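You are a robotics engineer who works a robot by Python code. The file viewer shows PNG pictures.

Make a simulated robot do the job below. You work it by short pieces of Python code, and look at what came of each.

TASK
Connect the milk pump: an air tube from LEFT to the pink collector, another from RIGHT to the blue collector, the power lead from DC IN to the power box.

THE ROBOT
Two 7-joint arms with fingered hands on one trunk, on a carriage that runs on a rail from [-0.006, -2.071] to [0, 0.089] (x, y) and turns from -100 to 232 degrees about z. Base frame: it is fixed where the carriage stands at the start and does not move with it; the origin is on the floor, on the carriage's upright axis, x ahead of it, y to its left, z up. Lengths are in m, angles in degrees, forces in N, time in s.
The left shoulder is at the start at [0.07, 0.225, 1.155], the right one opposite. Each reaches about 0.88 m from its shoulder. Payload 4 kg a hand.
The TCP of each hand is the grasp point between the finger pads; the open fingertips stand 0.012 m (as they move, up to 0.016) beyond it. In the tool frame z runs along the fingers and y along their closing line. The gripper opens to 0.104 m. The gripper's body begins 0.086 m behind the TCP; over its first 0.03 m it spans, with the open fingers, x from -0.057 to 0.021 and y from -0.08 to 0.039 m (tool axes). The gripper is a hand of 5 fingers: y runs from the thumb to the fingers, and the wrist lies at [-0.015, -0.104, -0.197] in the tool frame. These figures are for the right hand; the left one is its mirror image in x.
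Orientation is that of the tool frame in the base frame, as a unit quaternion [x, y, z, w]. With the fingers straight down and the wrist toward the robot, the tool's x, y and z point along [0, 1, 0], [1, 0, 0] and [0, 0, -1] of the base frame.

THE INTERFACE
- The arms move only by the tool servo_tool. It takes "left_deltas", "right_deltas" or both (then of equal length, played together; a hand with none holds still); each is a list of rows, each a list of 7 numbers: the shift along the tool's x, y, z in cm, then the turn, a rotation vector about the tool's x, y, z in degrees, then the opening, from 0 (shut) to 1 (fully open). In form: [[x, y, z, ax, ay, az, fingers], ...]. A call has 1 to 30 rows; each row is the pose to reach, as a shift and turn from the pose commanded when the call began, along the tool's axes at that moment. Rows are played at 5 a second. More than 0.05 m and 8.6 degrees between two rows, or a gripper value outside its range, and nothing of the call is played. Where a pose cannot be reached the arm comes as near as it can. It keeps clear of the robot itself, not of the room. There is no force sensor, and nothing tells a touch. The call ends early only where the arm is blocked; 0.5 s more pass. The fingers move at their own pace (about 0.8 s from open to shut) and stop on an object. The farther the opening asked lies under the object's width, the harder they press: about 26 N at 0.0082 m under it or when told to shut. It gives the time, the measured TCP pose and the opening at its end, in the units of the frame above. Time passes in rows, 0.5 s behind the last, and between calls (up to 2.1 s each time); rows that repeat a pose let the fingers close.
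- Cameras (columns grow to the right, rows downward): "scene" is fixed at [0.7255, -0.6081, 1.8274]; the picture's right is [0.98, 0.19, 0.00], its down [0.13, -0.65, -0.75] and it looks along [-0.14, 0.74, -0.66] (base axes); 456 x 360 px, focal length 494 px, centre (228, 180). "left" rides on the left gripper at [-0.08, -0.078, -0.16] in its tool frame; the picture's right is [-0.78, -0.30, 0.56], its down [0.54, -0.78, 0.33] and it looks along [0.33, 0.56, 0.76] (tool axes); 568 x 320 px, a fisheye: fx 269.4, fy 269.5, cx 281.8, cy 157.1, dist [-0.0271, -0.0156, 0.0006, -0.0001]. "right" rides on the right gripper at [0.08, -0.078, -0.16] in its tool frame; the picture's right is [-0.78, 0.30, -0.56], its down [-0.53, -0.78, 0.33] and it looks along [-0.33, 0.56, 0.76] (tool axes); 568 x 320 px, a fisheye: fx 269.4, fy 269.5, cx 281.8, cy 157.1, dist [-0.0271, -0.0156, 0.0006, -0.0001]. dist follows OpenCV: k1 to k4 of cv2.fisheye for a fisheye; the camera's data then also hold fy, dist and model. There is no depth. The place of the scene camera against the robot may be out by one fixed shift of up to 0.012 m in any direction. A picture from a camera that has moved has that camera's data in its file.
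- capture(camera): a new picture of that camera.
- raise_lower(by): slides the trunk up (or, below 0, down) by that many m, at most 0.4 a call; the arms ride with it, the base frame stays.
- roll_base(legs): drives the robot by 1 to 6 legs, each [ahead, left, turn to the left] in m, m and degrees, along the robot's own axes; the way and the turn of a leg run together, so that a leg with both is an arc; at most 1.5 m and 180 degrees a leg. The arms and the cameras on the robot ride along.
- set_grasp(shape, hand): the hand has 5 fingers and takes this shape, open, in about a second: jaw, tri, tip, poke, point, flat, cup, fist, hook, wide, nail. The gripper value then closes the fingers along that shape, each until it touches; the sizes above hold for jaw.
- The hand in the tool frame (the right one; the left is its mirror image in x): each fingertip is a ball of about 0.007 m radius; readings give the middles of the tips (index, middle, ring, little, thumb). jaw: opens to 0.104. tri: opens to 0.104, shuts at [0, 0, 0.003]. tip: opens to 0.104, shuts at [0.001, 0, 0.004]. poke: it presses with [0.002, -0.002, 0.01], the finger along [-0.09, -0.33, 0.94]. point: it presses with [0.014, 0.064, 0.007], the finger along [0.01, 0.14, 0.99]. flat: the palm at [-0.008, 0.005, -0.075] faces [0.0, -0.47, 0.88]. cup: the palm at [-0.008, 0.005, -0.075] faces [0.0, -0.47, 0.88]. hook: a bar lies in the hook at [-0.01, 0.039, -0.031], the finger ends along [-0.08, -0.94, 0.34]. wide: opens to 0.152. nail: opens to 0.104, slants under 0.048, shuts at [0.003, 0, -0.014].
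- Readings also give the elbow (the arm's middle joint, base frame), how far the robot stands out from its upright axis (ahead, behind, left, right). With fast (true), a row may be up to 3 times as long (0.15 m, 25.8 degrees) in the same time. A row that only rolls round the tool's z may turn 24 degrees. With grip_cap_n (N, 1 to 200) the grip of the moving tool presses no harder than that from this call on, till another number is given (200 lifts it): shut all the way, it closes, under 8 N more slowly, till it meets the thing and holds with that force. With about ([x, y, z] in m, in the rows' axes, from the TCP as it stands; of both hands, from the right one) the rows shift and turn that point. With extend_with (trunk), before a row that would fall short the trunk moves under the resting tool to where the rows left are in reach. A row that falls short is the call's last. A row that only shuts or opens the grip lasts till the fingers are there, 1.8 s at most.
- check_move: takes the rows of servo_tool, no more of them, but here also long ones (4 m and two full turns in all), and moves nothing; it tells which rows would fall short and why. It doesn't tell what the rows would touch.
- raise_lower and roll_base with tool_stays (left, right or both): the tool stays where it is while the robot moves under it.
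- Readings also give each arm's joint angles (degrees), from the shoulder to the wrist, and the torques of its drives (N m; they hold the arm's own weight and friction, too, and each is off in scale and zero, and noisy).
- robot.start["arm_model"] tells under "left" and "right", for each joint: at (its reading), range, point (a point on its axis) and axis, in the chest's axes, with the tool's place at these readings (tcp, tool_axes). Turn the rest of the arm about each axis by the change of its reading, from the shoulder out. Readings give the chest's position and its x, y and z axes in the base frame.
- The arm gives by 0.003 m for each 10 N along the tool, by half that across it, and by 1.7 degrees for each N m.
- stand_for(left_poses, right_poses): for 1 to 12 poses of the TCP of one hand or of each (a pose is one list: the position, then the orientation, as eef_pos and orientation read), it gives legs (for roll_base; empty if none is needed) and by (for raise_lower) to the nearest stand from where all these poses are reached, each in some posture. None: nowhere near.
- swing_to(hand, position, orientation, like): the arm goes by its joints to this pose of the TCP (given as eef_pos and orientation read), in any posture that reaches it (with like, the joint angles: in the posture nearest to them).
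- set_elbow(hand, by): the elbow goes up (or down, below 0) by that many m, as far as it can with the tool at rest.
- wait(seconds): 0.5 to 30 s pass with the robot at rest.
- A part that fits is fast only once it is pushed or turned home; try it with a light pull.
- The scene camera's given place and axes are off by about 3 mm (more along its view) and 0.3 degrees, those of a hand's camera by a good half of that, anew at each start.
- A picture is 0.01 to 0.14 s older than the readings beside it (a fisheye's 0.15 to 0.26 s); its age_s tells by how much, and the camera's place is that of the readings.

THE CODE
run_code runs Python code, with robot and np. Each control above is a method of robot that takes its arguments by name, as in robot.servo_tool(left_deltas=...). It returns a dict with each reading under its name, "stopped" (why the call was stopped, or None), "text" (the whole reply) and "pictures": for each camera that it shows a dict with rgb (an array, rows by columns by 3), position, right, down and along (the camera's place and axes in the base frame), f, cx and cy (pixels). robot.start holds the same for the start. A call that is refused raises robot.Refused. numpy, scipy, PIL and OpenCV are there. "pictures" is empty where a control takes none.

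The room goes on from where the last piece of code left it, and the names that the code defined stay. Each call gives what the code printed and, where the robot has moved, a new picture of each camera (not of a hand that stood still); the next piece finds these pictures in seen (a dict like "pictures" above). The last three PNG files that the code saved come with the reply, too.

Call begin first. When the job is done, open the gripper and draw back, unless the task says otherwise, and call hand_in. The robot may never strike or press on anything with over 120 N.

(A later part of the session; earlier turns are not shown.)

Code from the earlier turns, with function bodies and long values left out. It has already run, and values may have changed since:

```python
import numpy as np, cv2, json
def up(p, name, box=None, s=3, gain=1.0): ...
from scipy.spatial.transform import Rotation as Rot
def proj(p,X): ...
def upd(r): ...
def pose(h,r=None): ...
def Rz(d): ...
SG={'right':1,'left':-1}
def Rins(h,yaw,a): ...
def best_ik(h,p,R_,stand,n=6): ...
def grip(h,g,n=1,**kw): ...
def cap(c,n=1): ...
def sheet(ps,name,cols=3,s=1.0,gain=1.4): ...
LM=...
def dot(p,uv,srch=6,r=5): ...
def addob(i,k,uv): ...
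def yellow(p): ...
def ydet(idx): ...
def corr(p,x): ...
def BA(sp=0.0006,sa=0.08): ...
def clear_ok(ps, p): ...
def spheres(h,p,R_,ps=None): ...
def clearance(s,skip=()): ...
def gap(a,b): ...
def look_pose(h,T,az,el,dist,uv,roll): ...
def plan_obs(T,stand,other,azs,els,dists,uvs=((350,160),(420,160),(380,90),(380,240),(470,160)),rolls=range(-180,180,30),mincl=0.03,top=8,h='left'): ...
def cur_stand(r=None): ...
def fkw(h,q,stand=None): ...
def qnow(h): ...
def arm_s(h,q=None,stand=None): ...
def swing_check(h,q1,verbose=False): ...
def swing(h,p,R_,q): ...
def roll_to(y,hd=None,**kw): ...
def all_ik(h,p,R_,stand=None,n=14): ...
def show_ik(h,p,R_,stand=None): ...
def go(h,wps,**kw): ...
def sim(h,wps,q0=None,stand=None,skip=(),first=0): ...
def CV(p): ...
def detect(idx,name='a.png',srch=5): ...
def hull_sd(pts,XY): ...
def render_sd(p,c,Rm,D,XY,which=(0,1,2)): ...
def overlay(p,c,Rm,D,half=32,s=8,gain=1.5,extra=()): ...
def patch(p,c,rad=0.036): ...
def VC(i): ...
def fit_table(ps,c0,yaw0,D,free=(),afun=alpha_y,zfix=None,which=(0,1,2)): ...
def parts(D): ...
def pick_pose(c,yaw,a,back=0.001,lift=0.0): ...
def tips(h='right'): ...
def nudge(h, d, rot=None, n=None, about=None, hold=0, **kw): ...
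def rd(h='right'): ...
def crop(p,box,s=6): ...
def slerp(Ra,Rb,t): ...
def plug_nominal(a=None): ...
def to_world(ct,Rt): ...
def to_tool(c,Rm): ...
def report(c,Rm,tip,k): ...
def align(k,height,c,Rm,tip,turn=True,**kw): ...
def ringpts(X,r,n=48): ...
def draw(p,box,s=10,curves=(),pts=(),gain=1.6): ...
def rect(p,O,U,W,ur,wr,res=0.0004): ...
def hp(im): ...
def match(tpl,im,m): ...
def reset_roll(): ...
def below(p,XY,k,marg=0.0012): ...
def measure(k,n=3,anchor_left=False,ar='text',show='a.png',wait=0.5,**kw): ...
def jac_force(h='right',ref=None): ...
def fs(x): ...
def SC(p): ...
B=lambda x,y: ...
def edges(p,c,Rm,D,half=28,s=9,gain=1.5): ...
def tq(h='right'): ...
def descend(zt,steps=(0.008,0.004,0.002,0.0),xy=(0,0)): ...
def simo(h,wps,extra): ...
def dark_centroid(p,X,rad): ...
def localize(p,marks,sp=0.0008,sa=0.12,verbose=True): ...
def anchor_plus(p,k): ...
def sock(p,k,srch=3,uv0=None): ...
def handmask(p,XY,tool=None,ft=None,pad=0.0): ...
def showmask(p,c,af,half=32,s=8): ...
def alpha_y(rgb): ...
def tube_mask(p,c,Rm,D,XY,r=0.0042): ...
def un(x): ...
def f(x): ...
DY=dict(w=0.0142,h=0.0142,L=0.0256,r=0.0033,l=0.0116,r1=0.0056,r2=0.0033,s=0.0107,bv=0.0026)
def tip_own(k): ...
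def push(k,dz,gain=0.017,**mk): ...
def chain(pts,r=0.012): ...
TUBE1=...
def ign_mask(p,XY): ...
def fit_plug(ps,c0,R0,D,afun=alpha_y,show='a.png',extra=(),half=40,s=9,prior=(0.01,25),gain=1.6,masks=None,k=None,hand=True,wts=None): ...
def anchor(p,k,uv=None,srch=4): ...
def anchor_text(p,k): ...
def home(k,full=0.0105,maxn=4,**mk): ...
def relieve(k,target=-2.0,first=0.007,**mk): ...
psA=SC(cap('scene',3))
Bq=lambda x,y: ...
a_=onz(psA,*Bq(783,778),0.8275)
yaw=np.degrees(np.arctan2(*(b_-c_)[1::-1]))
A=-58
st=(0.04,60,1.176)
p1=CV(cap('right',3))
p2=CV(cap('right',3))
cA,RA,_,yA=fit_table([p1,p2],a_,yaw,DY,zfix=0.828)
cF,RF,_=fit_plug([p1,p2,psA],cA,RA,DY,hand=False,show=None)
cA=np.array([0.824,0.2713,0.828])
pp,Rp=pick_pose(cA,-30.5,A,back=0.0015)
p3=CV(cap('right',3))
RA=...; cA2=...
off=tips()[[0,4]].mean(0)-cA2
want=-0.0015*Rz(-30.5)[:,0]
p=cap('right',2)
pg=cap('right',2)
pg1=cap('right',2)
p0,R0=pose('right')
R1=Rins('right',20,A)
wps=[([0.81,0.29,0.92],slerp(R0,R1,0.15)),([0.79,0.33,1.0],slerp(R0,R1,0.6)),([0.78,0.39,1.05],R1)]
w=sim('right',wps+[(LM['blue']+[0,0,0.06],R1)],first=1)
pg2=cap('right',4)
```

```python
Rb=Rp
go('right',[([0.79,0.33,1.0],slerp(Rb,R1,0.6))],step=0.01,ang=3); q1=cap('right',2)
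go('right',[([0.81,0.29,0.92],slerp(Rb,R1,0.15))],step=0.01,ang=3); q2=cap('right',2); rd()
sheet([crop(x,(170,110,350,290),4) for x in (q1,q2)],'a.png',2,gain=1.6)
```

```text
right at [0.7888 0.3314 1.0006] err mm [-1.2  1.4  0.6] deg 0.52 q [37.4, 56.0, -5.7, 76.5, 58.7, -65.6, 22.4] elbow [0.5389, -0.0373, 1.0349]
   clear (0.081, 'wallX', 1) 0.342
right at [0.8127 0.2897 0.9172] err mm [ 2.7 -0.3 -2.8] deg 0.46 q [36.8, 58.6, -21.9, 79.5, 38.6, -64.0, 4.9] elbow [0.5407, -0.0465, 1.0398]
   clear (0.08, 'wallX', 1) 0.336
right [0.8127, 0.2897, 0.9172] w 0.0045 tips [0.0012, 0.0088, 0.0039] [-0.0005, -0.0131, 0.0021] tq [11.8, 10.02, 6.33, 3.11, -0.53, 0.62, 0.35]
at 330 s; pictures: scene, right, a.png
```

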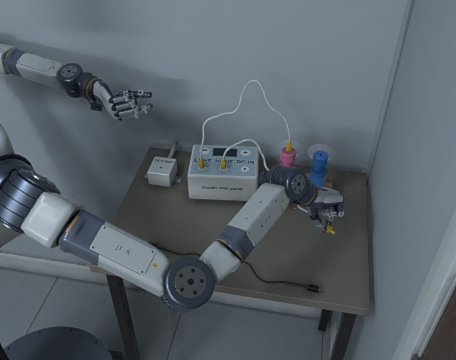

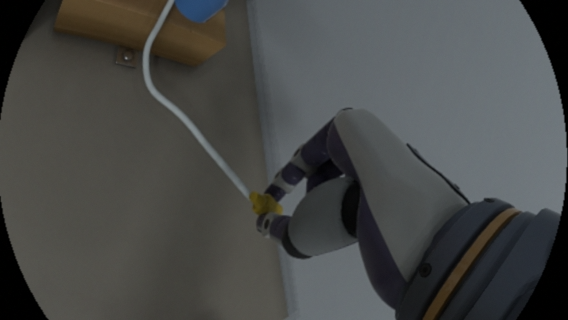

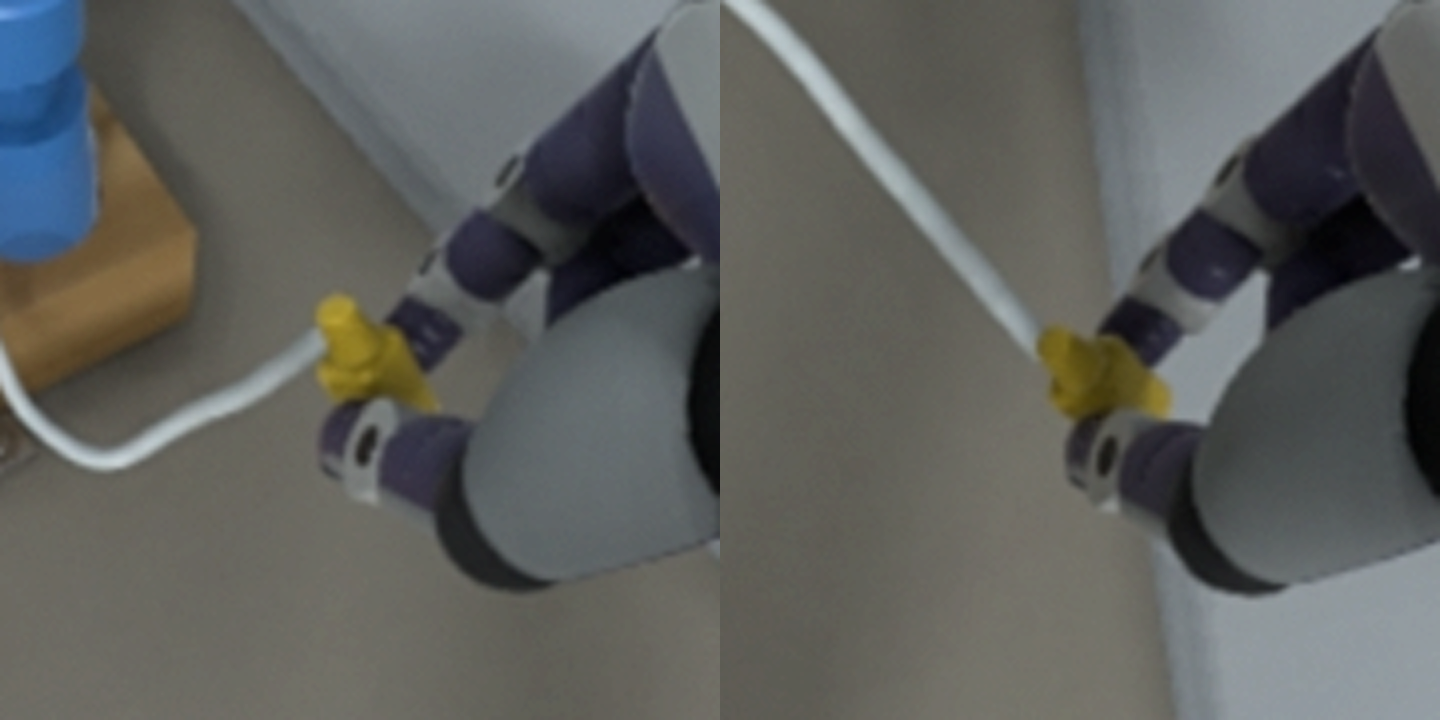

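```python
ps_=SC(cap('scene',8)); pl=CV(cap('left',8)); pr=CV(cap('right',6)); p0,R0=pose('right')
def around(p,X,half,s): 
    u,v=proj(p,X).round().astype(int); im=np.pad(p['rgb'],((100,100),(100,100),(0,0)))[v+100-half:v+100+half,u+100-half:u+100+half]
    return cv2.resize(im,None,fx=s,fy=s,interpolation=cv2.INTER_CUBIC)
sheet([around(ps_,p0,36,10),around(pl,p0,36,10),around(pr,p0,36,10),around(pg2,p0*0+pg2['tool'][0],36,10)],'a.png',2,gain=1.7)
```

```text
at 330 s; pictures: a.png
```

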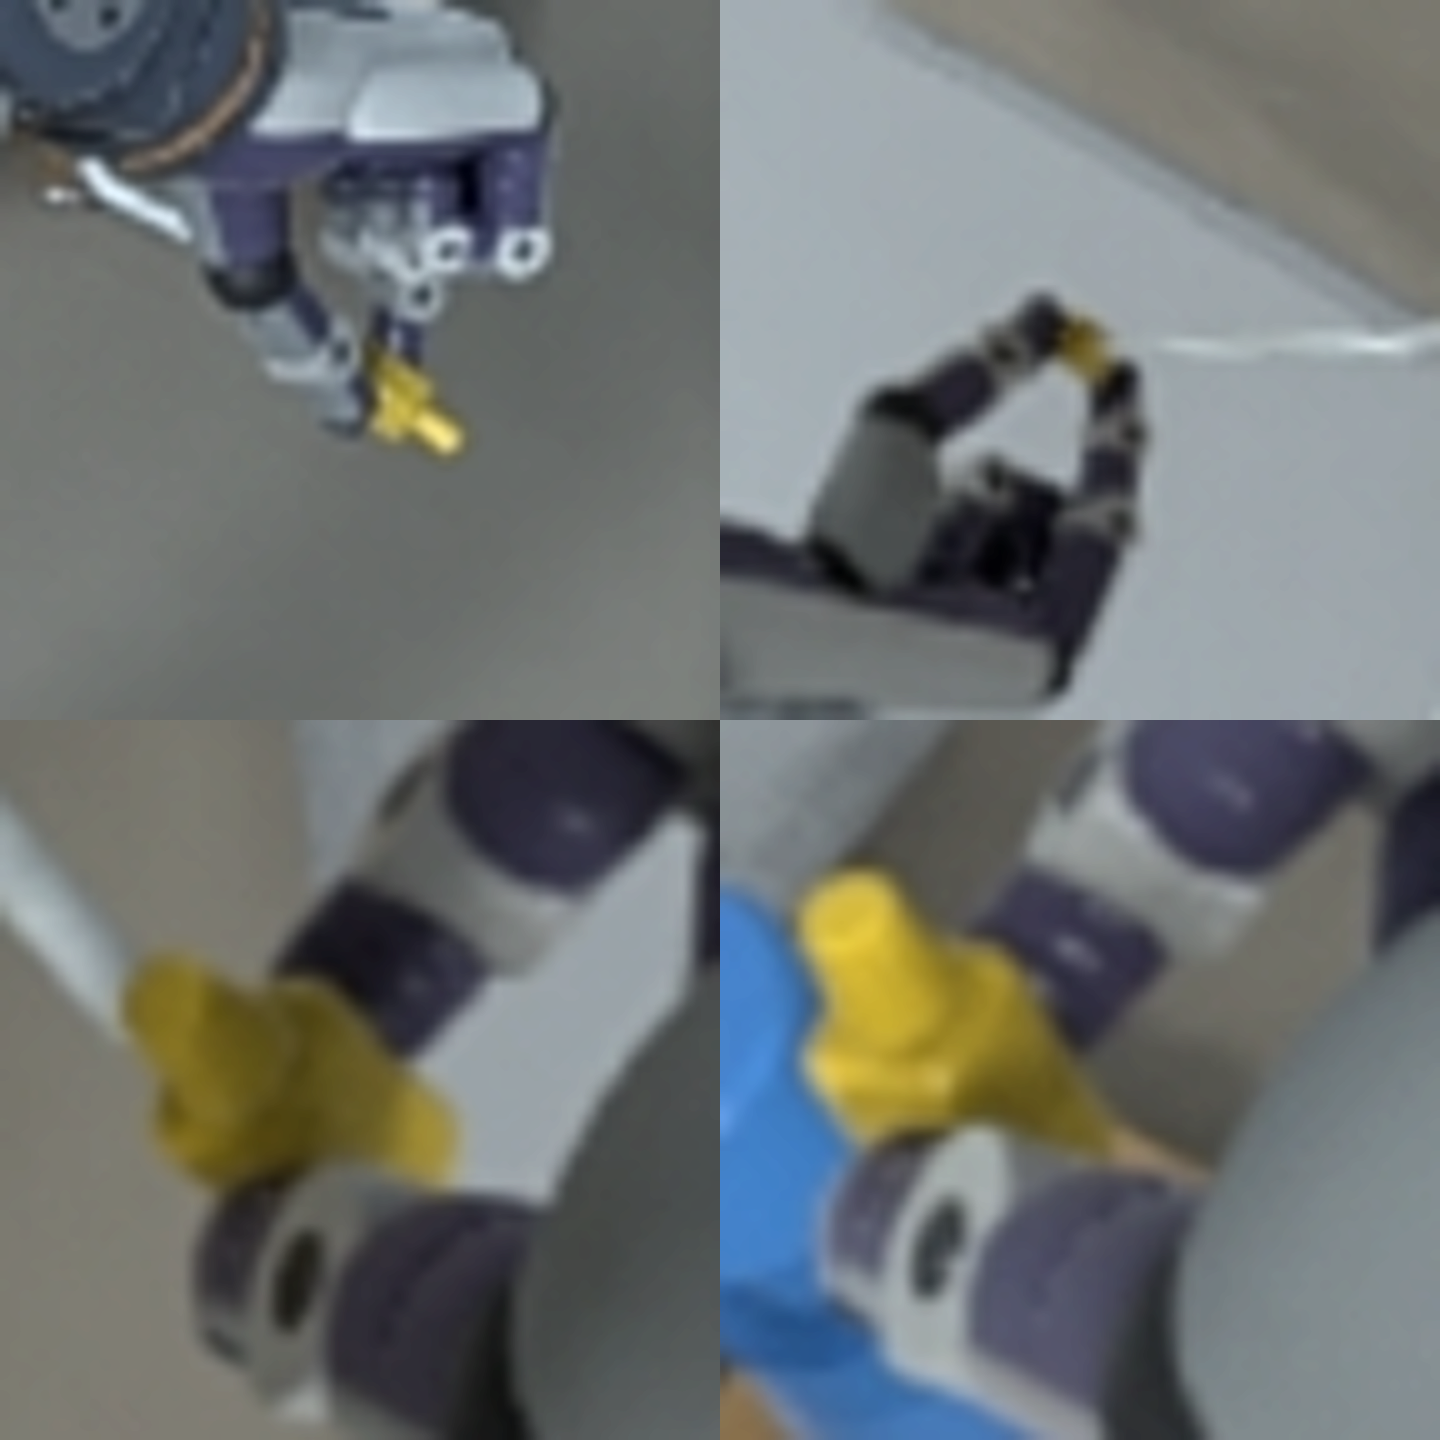

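```python
wps=[([0.81,0.29,1.05],slerp(Rb,R1,0.2)),([0.78,0.32,1.22],slerp(Rb,R1,0.45))]
w=sim('right',wps)
go('right',wps,step=0.012,ang=3); rd()
up(cap('scene',2),'b.png',(130,10,390,260),4,1.5)
```

```text
sim: clear (0.078, 'wallX', 1) gap 0.323 margin 24 err 0.0 q [ 83.  56. -30.  68.  55. -91.  14.]
right at [0.7766 0.3184 1.223 ] err mm [-3.4 -1.6  3. ] deg 0.08 q [79.2, 50.8, -17.2, 68.6, 45.6, -96.4, 10.8] elbow [0.5633, 0.0503, 1.1555]
   clear (0.099, 'wallX', 1) 0.312
right [0.7766, 0.3184, 1.223] w 0.0046 tips [0.0012, 0.0088, 0.0039] [0.0003, -0.013, 0.0028] tq [13.22, 1.9, 2.7, 3.85, -0.07, 0.85, 0.33]
at 336 s; pictures: scene, right, b.png
```

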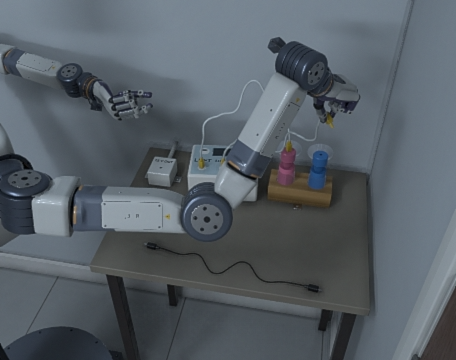

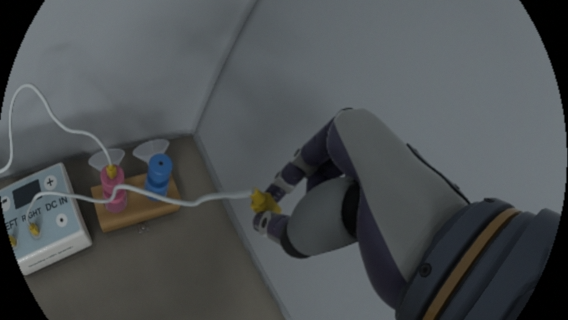

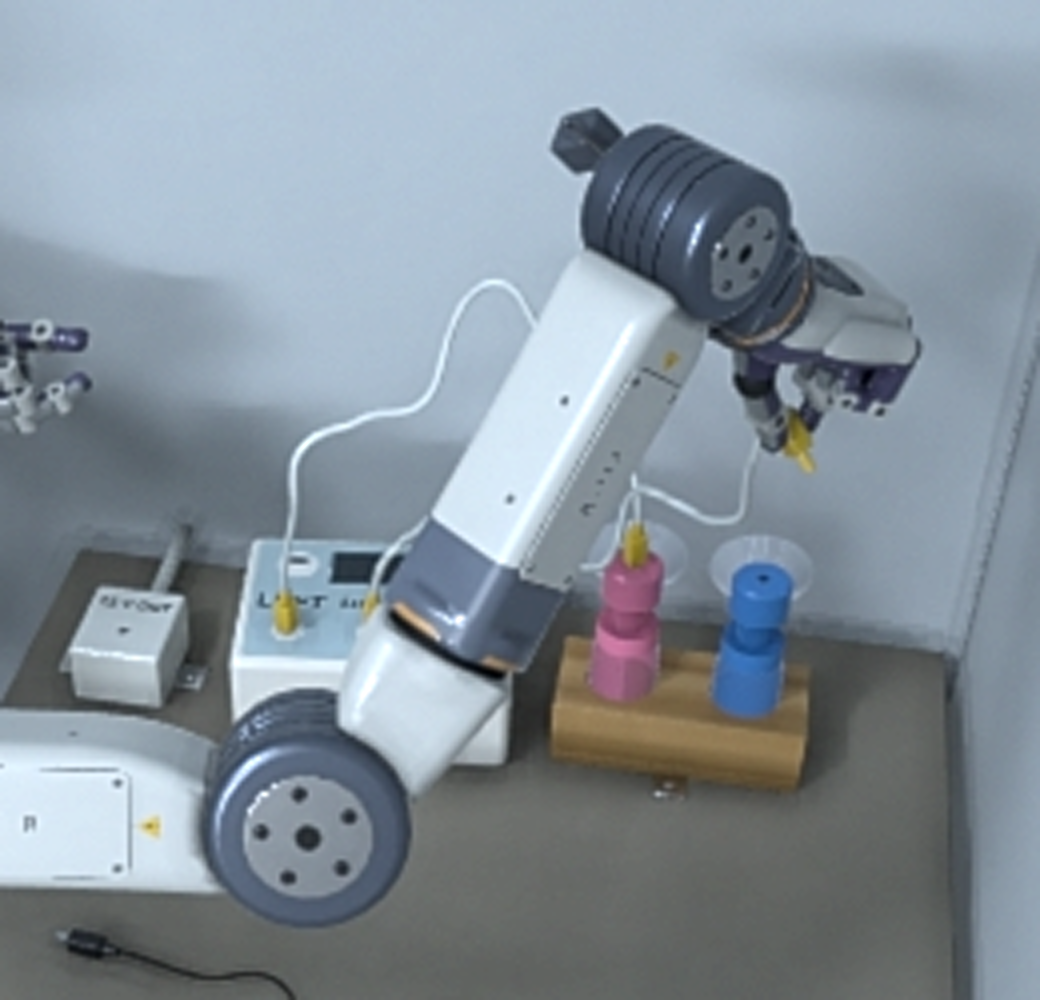

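```python
pl=CV(cap('left',6)); pr=CV(cap('right',6)); ps_=SC(cap('scene',8)); p0,R0=pose('right')
sheet([around(ps_,p0,30,10),around(pl,p0,30,10),around(pr,p0,30,10)],'a.png',3,gain=1.7)
print(R0)
other=np.vstack([arm_s('right'),TUBE1])
res=plan_obs(p0,cur_stand(),other,[185,200,215],[-20,-10,0],[0.30,0.36,0.42],uvs=((450,160),(450,100),(380,160),(430,230)),rolls=range(40,221,20),top=10)
```

```text
[[-0.6772  0.7357  0.0068]
 [ 0.7213  0.6621  0.2034]
 [ 0.1452  0.1426 -0.9791]]
59 185 0 0.42 (430, 230) 60 (0.072, 'wallY', 6) 0.124 [ 96.   1. -85.  88. 129.  27. -69.] [0.521 0.34  1.314]
59 185 0 0.42 (430, 230) 40 (0.072, 'wallY', 6) 0.144 [ 86.   1. -80.  89. -47. -34. 116.] [0.518 0.368 1.294]
59 185 0 0.42 (450, 160) 60 (0.067, 'wallY', 6) 0.151 [ 91.   3. -79.  94. -23. -36.  75.] [0.507 0.38  1.302]
59 185 -10 0.42 (450, 160) 100 (0.078, 'wallY', 6) 0.149 [ 101.    1.  -94.   98.  134.   40. -113.] [0.498 0.308 1.29 ]
59 185 -10 0.42 (380, 160) 60 (0.076, 'wallY', 6) 0.149 [ 82.   1. -80.  90. -37. -26.  82.] [0.53  0.359 1.221]
58 185 -20 0.42 (450, 160) 80 (0.098, 'wallY', 6) 0.146 [ 67.  -0. -78.  92.  95.  35. -93.] [0.491 0.346 1.23 ]
57 185 -20 0.42 (450, 100) 80 (0.106, 'wallY', 6) 0.15 [  64.   -1.  -76.   95.  109.   41. -113.] [0.479 0.377 1.222]
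57 185 -20 0.42 (450, 100) 100 (0.09, 'wallY', 6) 0.17 [ 73.  -1. -84.  98. -67. -45.  51.] [0.474 0.337 1.244]
57 185 -10 0.42 (450, 160) 40 (0.106, 'wallY', 6) 0.127 [ 64.  -1. -69.  93. -55. -35.  95.] [0.502 0.401 1.222]
57 185 0 0.42 (450, 160) 40 (0.089, 'wallY', 6) 0.158 [ 73.  -1. -65.  95. -21. -38.  70.] [0.506 0.401 1.268]
at 336 s; pictures: a.png
```

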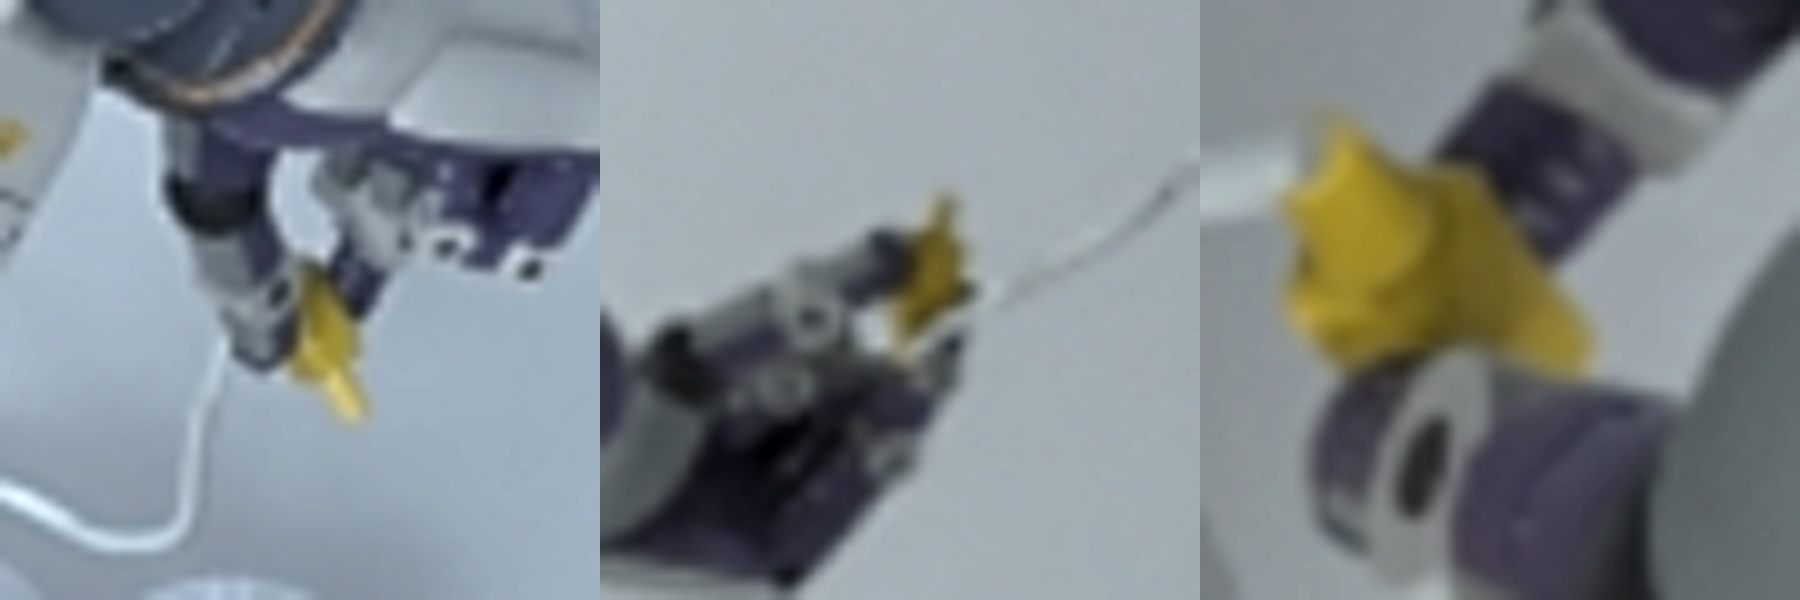

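```python
Rv=slerp(Rb,R1,0.40)
wps=[([0.82,0.28,1.05],Rv),([0.835,0.255,0.90],Rv),([0.835,0.255,0.862],Rv)]
w=sim('right',wps); go('right',wps,step=0.014,ang=3)
s1=cap('scene',1); l1=cap('left',2); r1=cap('right',1)
wps=[([0.78,0.32,0.862],Rv)]
w=sim('right',wps); go('right',wps,step=0.008,ang=3)
s2=cap('scene',1); l2=cap('left',2); r2=cap('right',1)
sheet([crop(s1,(170,70,390,300),3),crop(s2,(170,70,390,300),3),crop(l1,(330,0,550,230),3),crop(l2,(330,0,550,230),3)],'a.png',2,gain=1.5)
```

```text
sim: clear (0.029, 'table', 0) gap 0.317 margin 21 err 0.0 q [ 28.  64. -21.  68.  65. -45.   6.]
right at [0.8355 0.2567 0.8582] err mm [ 0.5  1.7 -3.8] deg 0.24 q [24.8, 54.5, -3.1, 67.3, 54.9, -53.6, -1.0] elbow [0.5195, -0.0605, 1.004]
   clear (0.025, 'table', 0) 0.351
sim: clear (0.026, 'table', 0) gap 0.343 margin 58 err 0.0 q [ 27.  50.  -8.  77.  44. -57.  13.]
right at [0.7822 0.3207 0.8644] err mm [2.2 0.7 2.4] deg 0.18 q [26.7, 50.4, -8.2, 76.8, 44.2, -57.3, 12.9] elbow [0.5127, -0.0394, 0.9884]
   clear (0.03, 'table', 0) 0.343
at 345 s; pictures: scene, right, a.png
```

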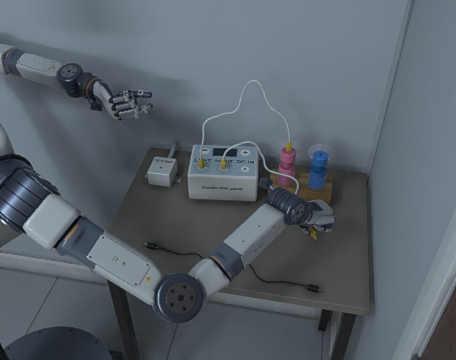

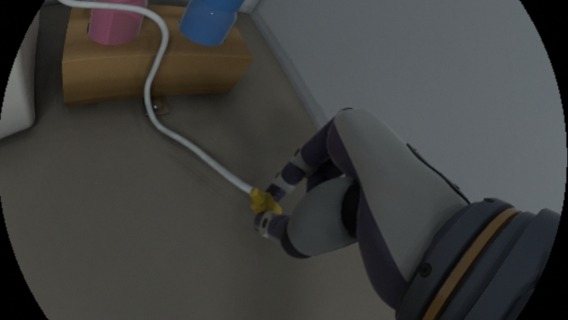

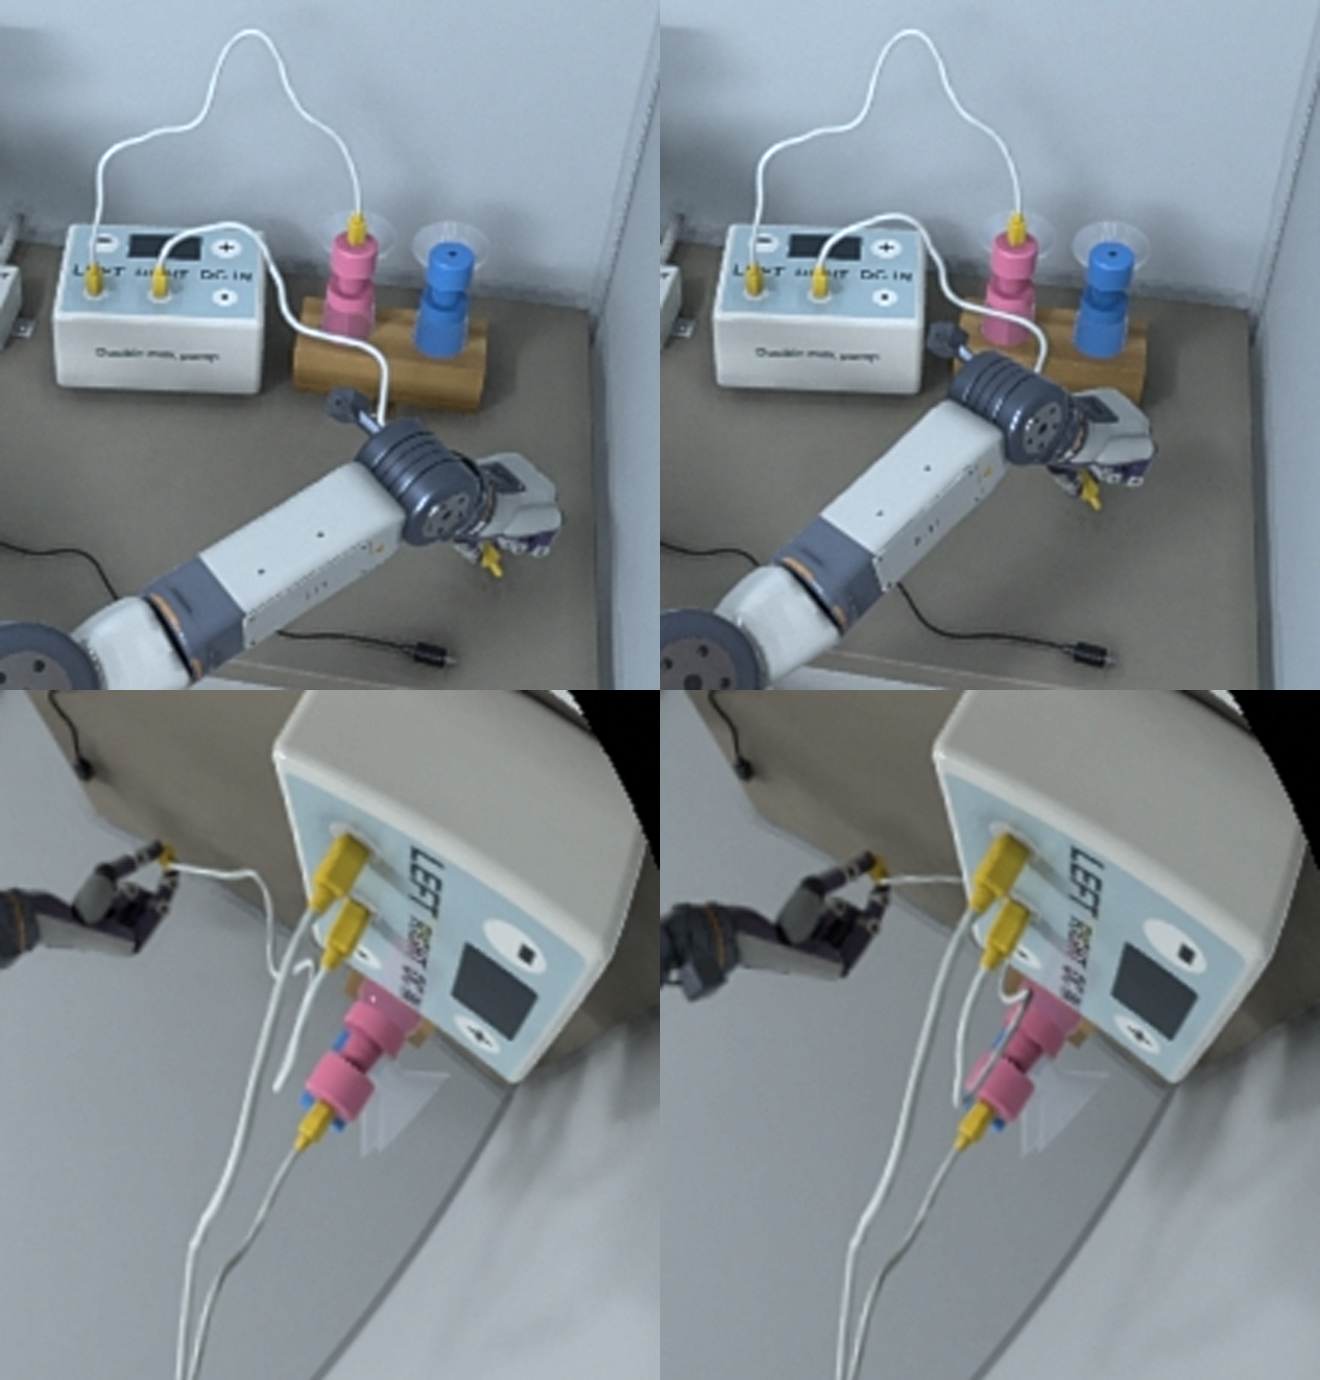

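```python
wps=[([0.74,0.345,0.858],Rv)]
w=sim('right',wps); go('right',wps,step=0.008,ang=3)
s1=cap('scene',1); l1=cap('left',2); r1=cap('right',1)
wps=[([0.695,0.36,0.858],Rv)]
w=sim('right',wps); go('right',wps,step=0.008,ang=3)
s2=cap('scene',1); l2=cap('left',2); r2=cap('right',1)
sheet([crop(s1,(170,70,390,300),3),crop(s2,(170,70,390,300),3),crop(l1,(330,0,550,230),3),crop(l2,(330,0,550,230),3)],'a.png',2,gain=1.5)
```

```text
sim: clear (0.025, 'table', 0) gap 0.301 margin 55 err 0.0 q [ 25.  48. -10.  83.  38. -60.  21.]
right at [0.7386 0.3446 0.8579] err mm [-1.4 -0.4 -0.1] deg 0.28 q [24.8, 47.8, -9.6, 84.1, 37.5, -59.9, 20.9] elbow [0.5032, -0.0342, 0.9759]
   clear (0.025, 'table', 0) 0.298
sim: clear (0.025, 'table', 0) gap 0.256 margin 52 err 0.0 q [ 23.  46. -11.  91.  33. -63.  28.]
right at [0.6964 0.36   0.8587] err mm [1.4 0.  0.7] deg 0.2 q [22.7, 45.7, -10.5, 91.4, 32.2, -63.6, 27.5] elbow [0.4935, -0.0365, 0.9625]
   clear (0.025, 'table', 0) 0.256
at 349 s; pictures: scene, right, a.png
```

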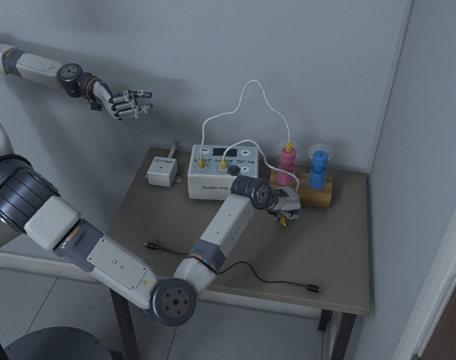

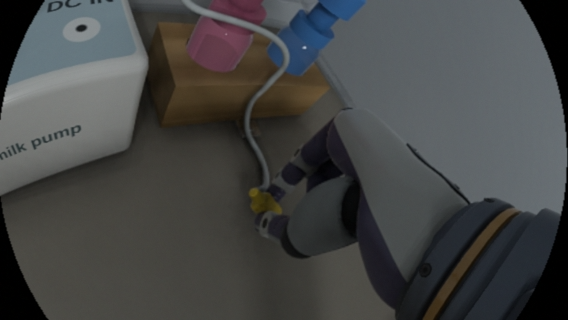

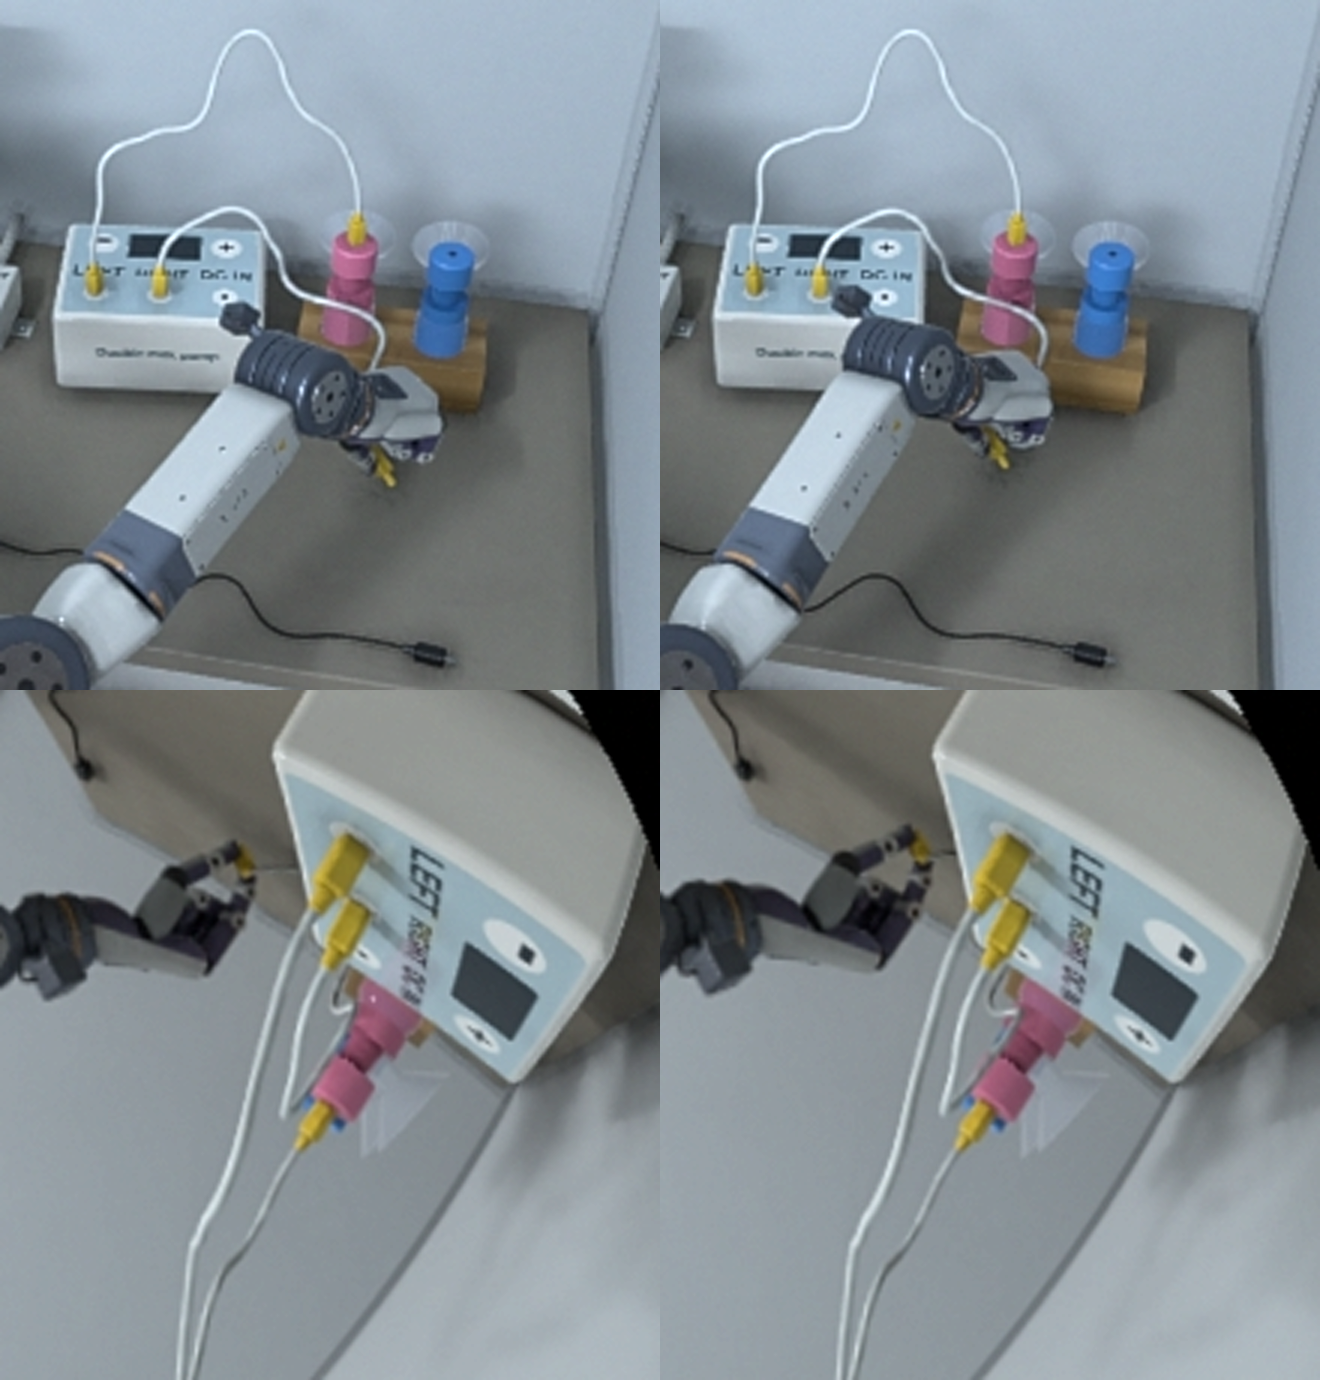

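```python
pr=cap('right',6)
sheet([crop(x,(225,160,305,240),6) for x in (p,pg,pg1,q2,q1,pg2,r1,pr)],'a.png',4,gain=1.9)
```

```text
at 349 s; pictures: a.png
```

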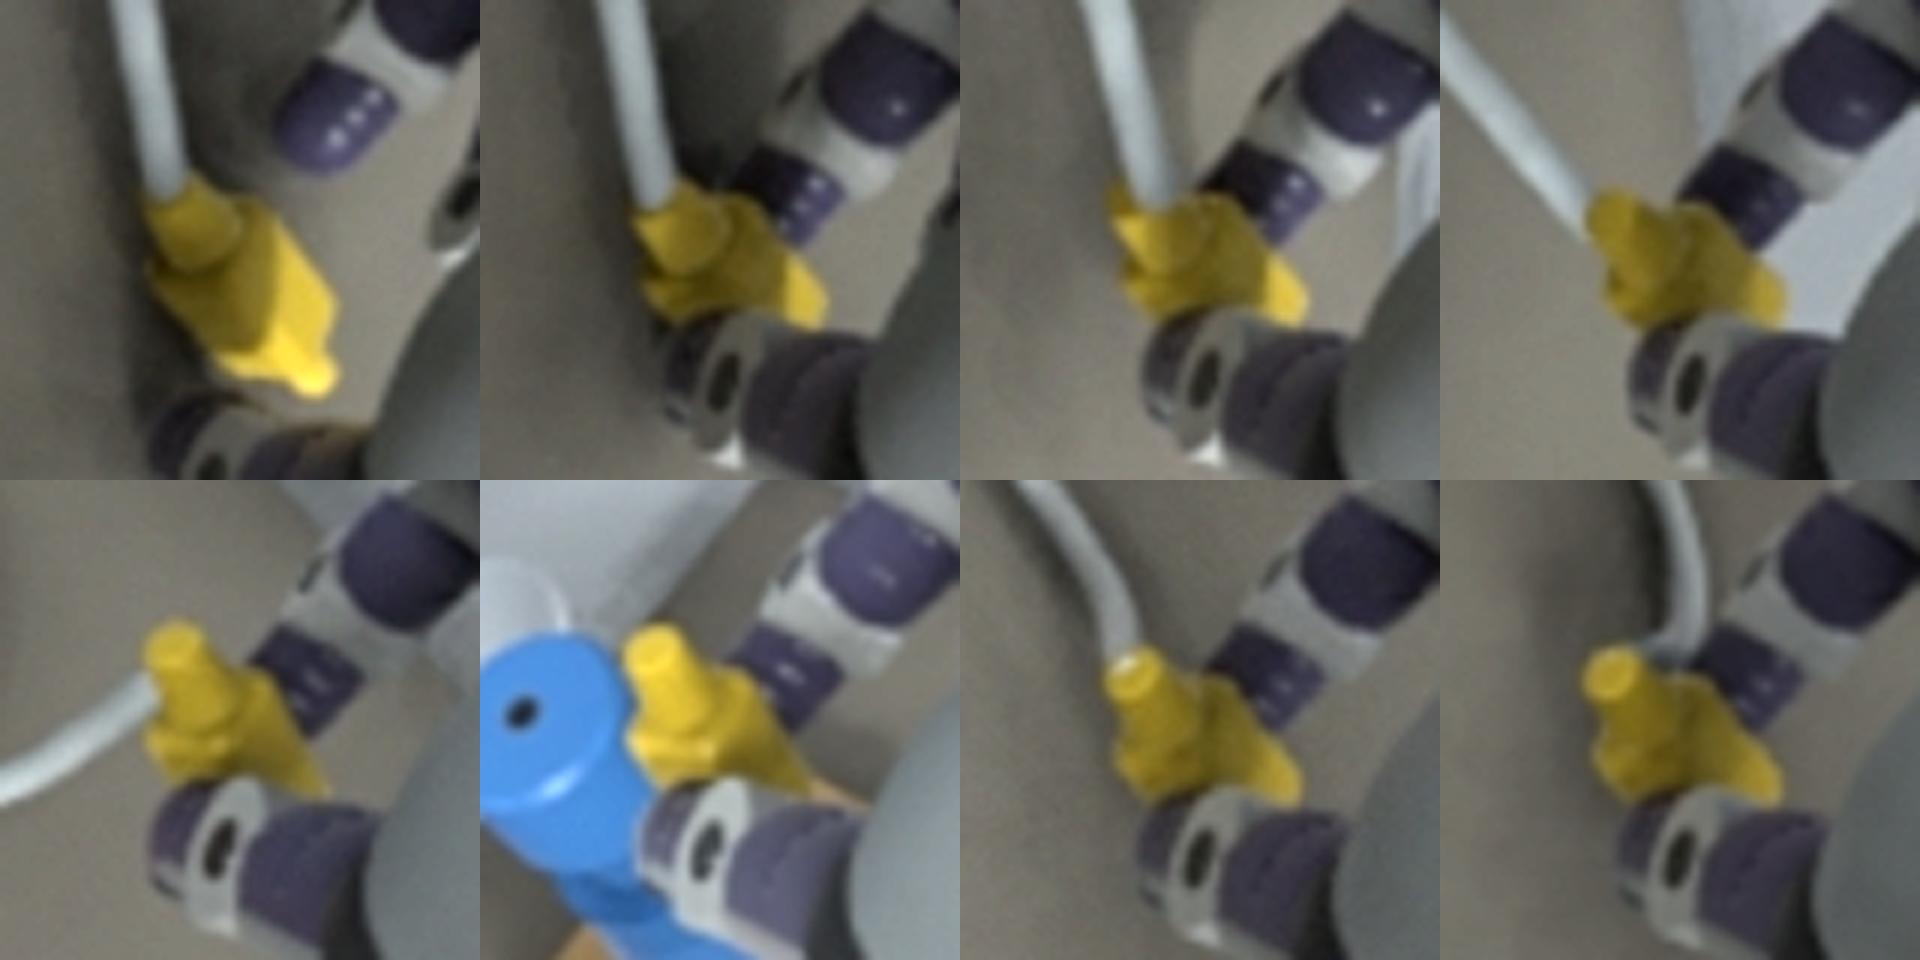

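```python
wps=[([0.76,0.33,0.89],Rv),([0.79,0.34,1.0],slerp(Rb,R1,0.7)),([0.775,0.40,1.04],R1)]
w=sim('right',wps); go('right',wps,step=0.012,ang=3); rd()
other=np.vstack([spheres('right',LM['blue']+[0,0,0.05],R1,best_ik('right',LM['blue']+[0,0,0.05],R1,cur_stand())[2]),arm_s('right'),TUBE1])
res=plan_obs(LM['blue']+[0,0,0.01],cur_stand(),other,[195,205,215,222],[8,14],[0.42,0.47,0.52],uvs=((450,160),(450,100),(380,160),(430,230)),rolls=range(60,181,20),top=14)
up(cap('scene',2),'b.png',(130,60,390,280),4,1.5)
```

```text
sim: clear (0.033, 'table', 0) gap 0.27 margin 50 err 0.0 q [ 37.  44.   5.  74.  61. -58.  43.]
right at [0.777  0.3979 1.0367] err mm [ 2.  -2.1 -3.3] deg 0.41 q [37.2, 41.2, 9.7, 74.3, 58.0, -61.3, 41.7] elbow [0.512, 0.0224, 0.9889]
   clear (0.078, 'blue', 0) 0.318
right [0.777, 0.3979, 1.0367] w 0.0042 tips [0.0012, 0.0088, 0.0039] [-0.0003, -0.013, 0.0036] tq [12.23, 9.28, 3.68, 6.81, 0.41, 1.0, 0.24]
70 195 8 0.52 (450, 100) 80 (0.086, 'wallY', 6) 0.072 [ 56.  13. -62. 109. -15. -38.  13.] [0.415 0.485 1.141]
68 195 14 0.52 (430, 230) 60 (0.082, 'wallY', 6) 0.077 [ 60.  10. -58.  98.  14. -17.  16.] [0.461 0.456 1.165]
67 195 8 0.52 (450, 100) 100 (0.064, 'wallY', 6) 0.092 [ 66.  13. -71. 109. -15. -38.   3.] [0.428 0.449 1.164]
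66 195 14 0.52 (450, 160) 100 (0.071, 'wallY', 6) 0.107 [ 68.   8. -62. 102.  24. -33. -26.] [0.465 0.426 1.19 ]
65 205 8 0.52 (430, 230) 60 (0.098, 'wallY', 6) 0.09 [ 57.   7. -72. 105. -38. -36.  58.] [0.458 0.394 1.13 ]
65 195 8 0.52 (430, 230) 80 (0.06, 'wallY', 6) 0.077 [ 66.  15. -71. 100. -14. -10.  32.] [0.455 0.419 1.139]
64 195 14 0.52 (450, 160) 60 (0.11, 'wallY', 6) 0.074 [ 52.   6. -50. 103.   7. -34.   7.] [0.438 0.492 1.155]
64 205 8 0.52 (450, 160) 60 (0.061, 'wallY', 6) 0.07 [ 73.  10. -88. 109. -32. -62.  64.] [0.43  0.426 1.119]
63 195 8 0.47 (450, 160) 120 (0.072, 'wallY', 6) 0.083 [ 72.   5. -76.  95.   9. -22. -27.] [0.505 0.395 1.146]
63 195 8 0.47 (430, 230) 100 (0.067, 'wallY', 6) 0.071 [ 73.   7. -76.  89.  38.  -8. -31.] [0.512 0.398 1.13 ]
63 195 14 0.52 (450, 100) 120 (0.067, 'wallY', 6) 0.128 [ 73.   6. -68. 106.  12. -41. -33.] [0.461 0.411 1.208]
63 205 8 0.52 (380, 160) 80 (0.081, 'wallY', 6) 0.07 [ 69.   5. -77. 105.  -5. -51.  23.] [0.466 0.398 1.096]
62 205 8 0.52 (450, 100) 80 (0.092, 'wallY', 6) 0.091 [ 64.   4. -76. 111. -27. -65.  23.] [0.423 0.422 1.141]
62 195 14 0.52 (450, 160) 120 (0.078, 'wallY', 6) 0.123 [ 70.   4. -63. 102.  34. -37. -52.] [0.475 0.387 1.188]
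at 355 s; pictures: scene, right, b.png
```

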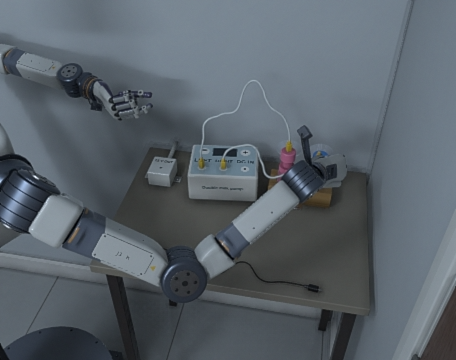

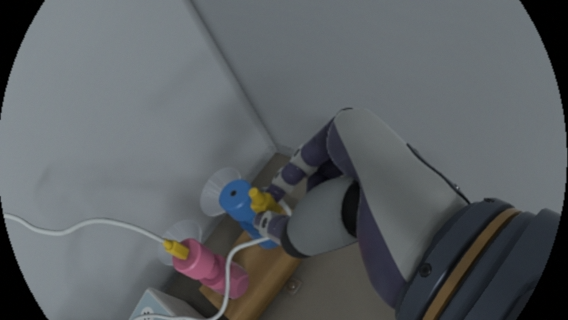

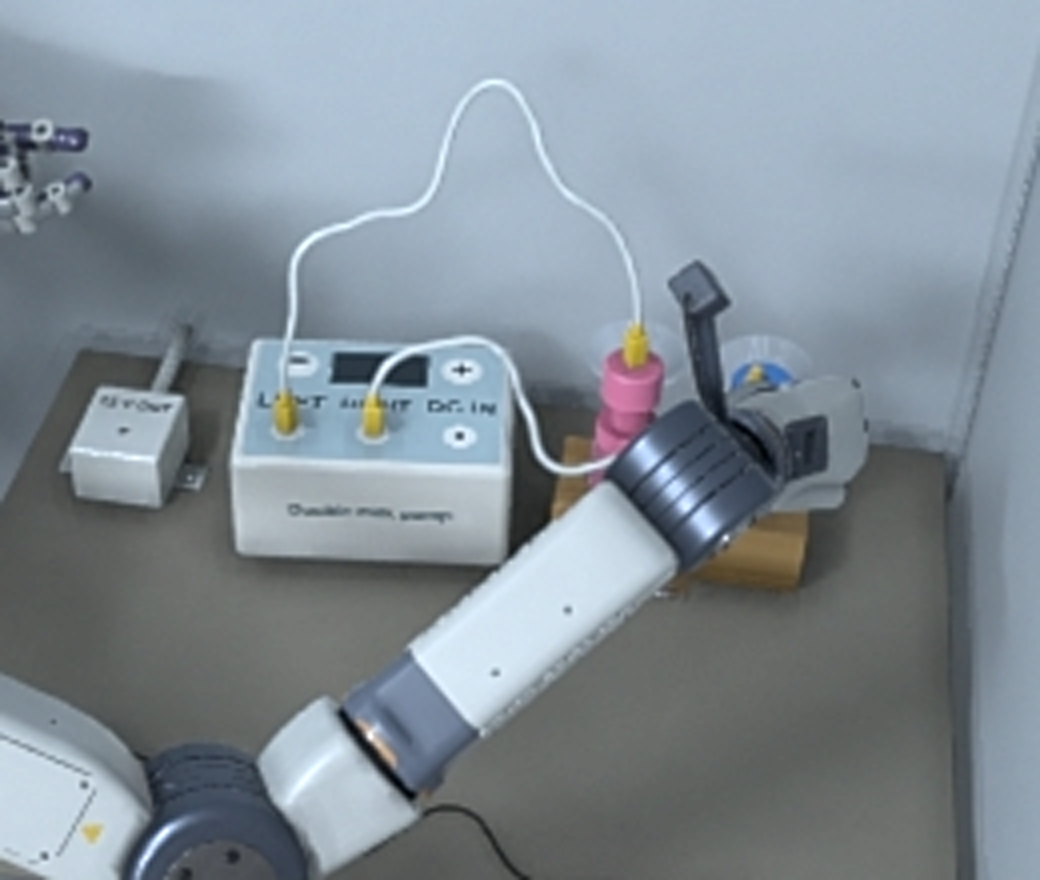

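```python
po,Ro=look_pose('left',LM['blue']+[0,0,0.01],201,11,0.46,(440,170),112); print(po)
p0,R0=pose('left'); wps=[(po+[-0.08,-0.01,0.0],slerp(R0,Ro,0.6)),(po,Ro)]
w=sim('left',wps); g=simo('left',wps,TUBE1)
if w[0]>0.02 and w[1]>0.04 and g>0.03: go('left',wps[:1],step=0.018,ang=4); go('left',wps[1:],step=0.018,ang=4)
upd(robot.wait(seconds=0.5)); pl=cap('left',6); pr=cap('right',4)
up(pl,'a.png',(350,70,490,230),7,1.5)
```

```text
[0.533  0.3868 1.153 ]
sim: clear (0.021, 'wallY', 6) gap 0.182 margin 23 err 0.0 q [ 86.  -0. -87.  90.  -0. -31.   7.]
  gap to tubes 0.089
left at [0.4538 0.3791 1.1538] err mm [0.8487 2.2602 0.7736] deg 0.32 q [90.9, 13.6, -92.9, 107.9, -6.8, -27.0, 5.9] elbow [-0.0446, 0.5347, 1.1799]
   clear (0.04, 'wallY', 6) 0.236
left at [0.5297 0.385  1.1512] err mm [-3.2513 -1.8398 -1.8264] deg 0.27 q [87.8, 0.2, -88.8, 91.4, -1.4, -31.8, 10.0] elbow [0.0247, 0.4977, 1.164]
   clear (0.076, 'wallY', 6) 0.185
at 359 s; pictures: scene, left, a.png
```

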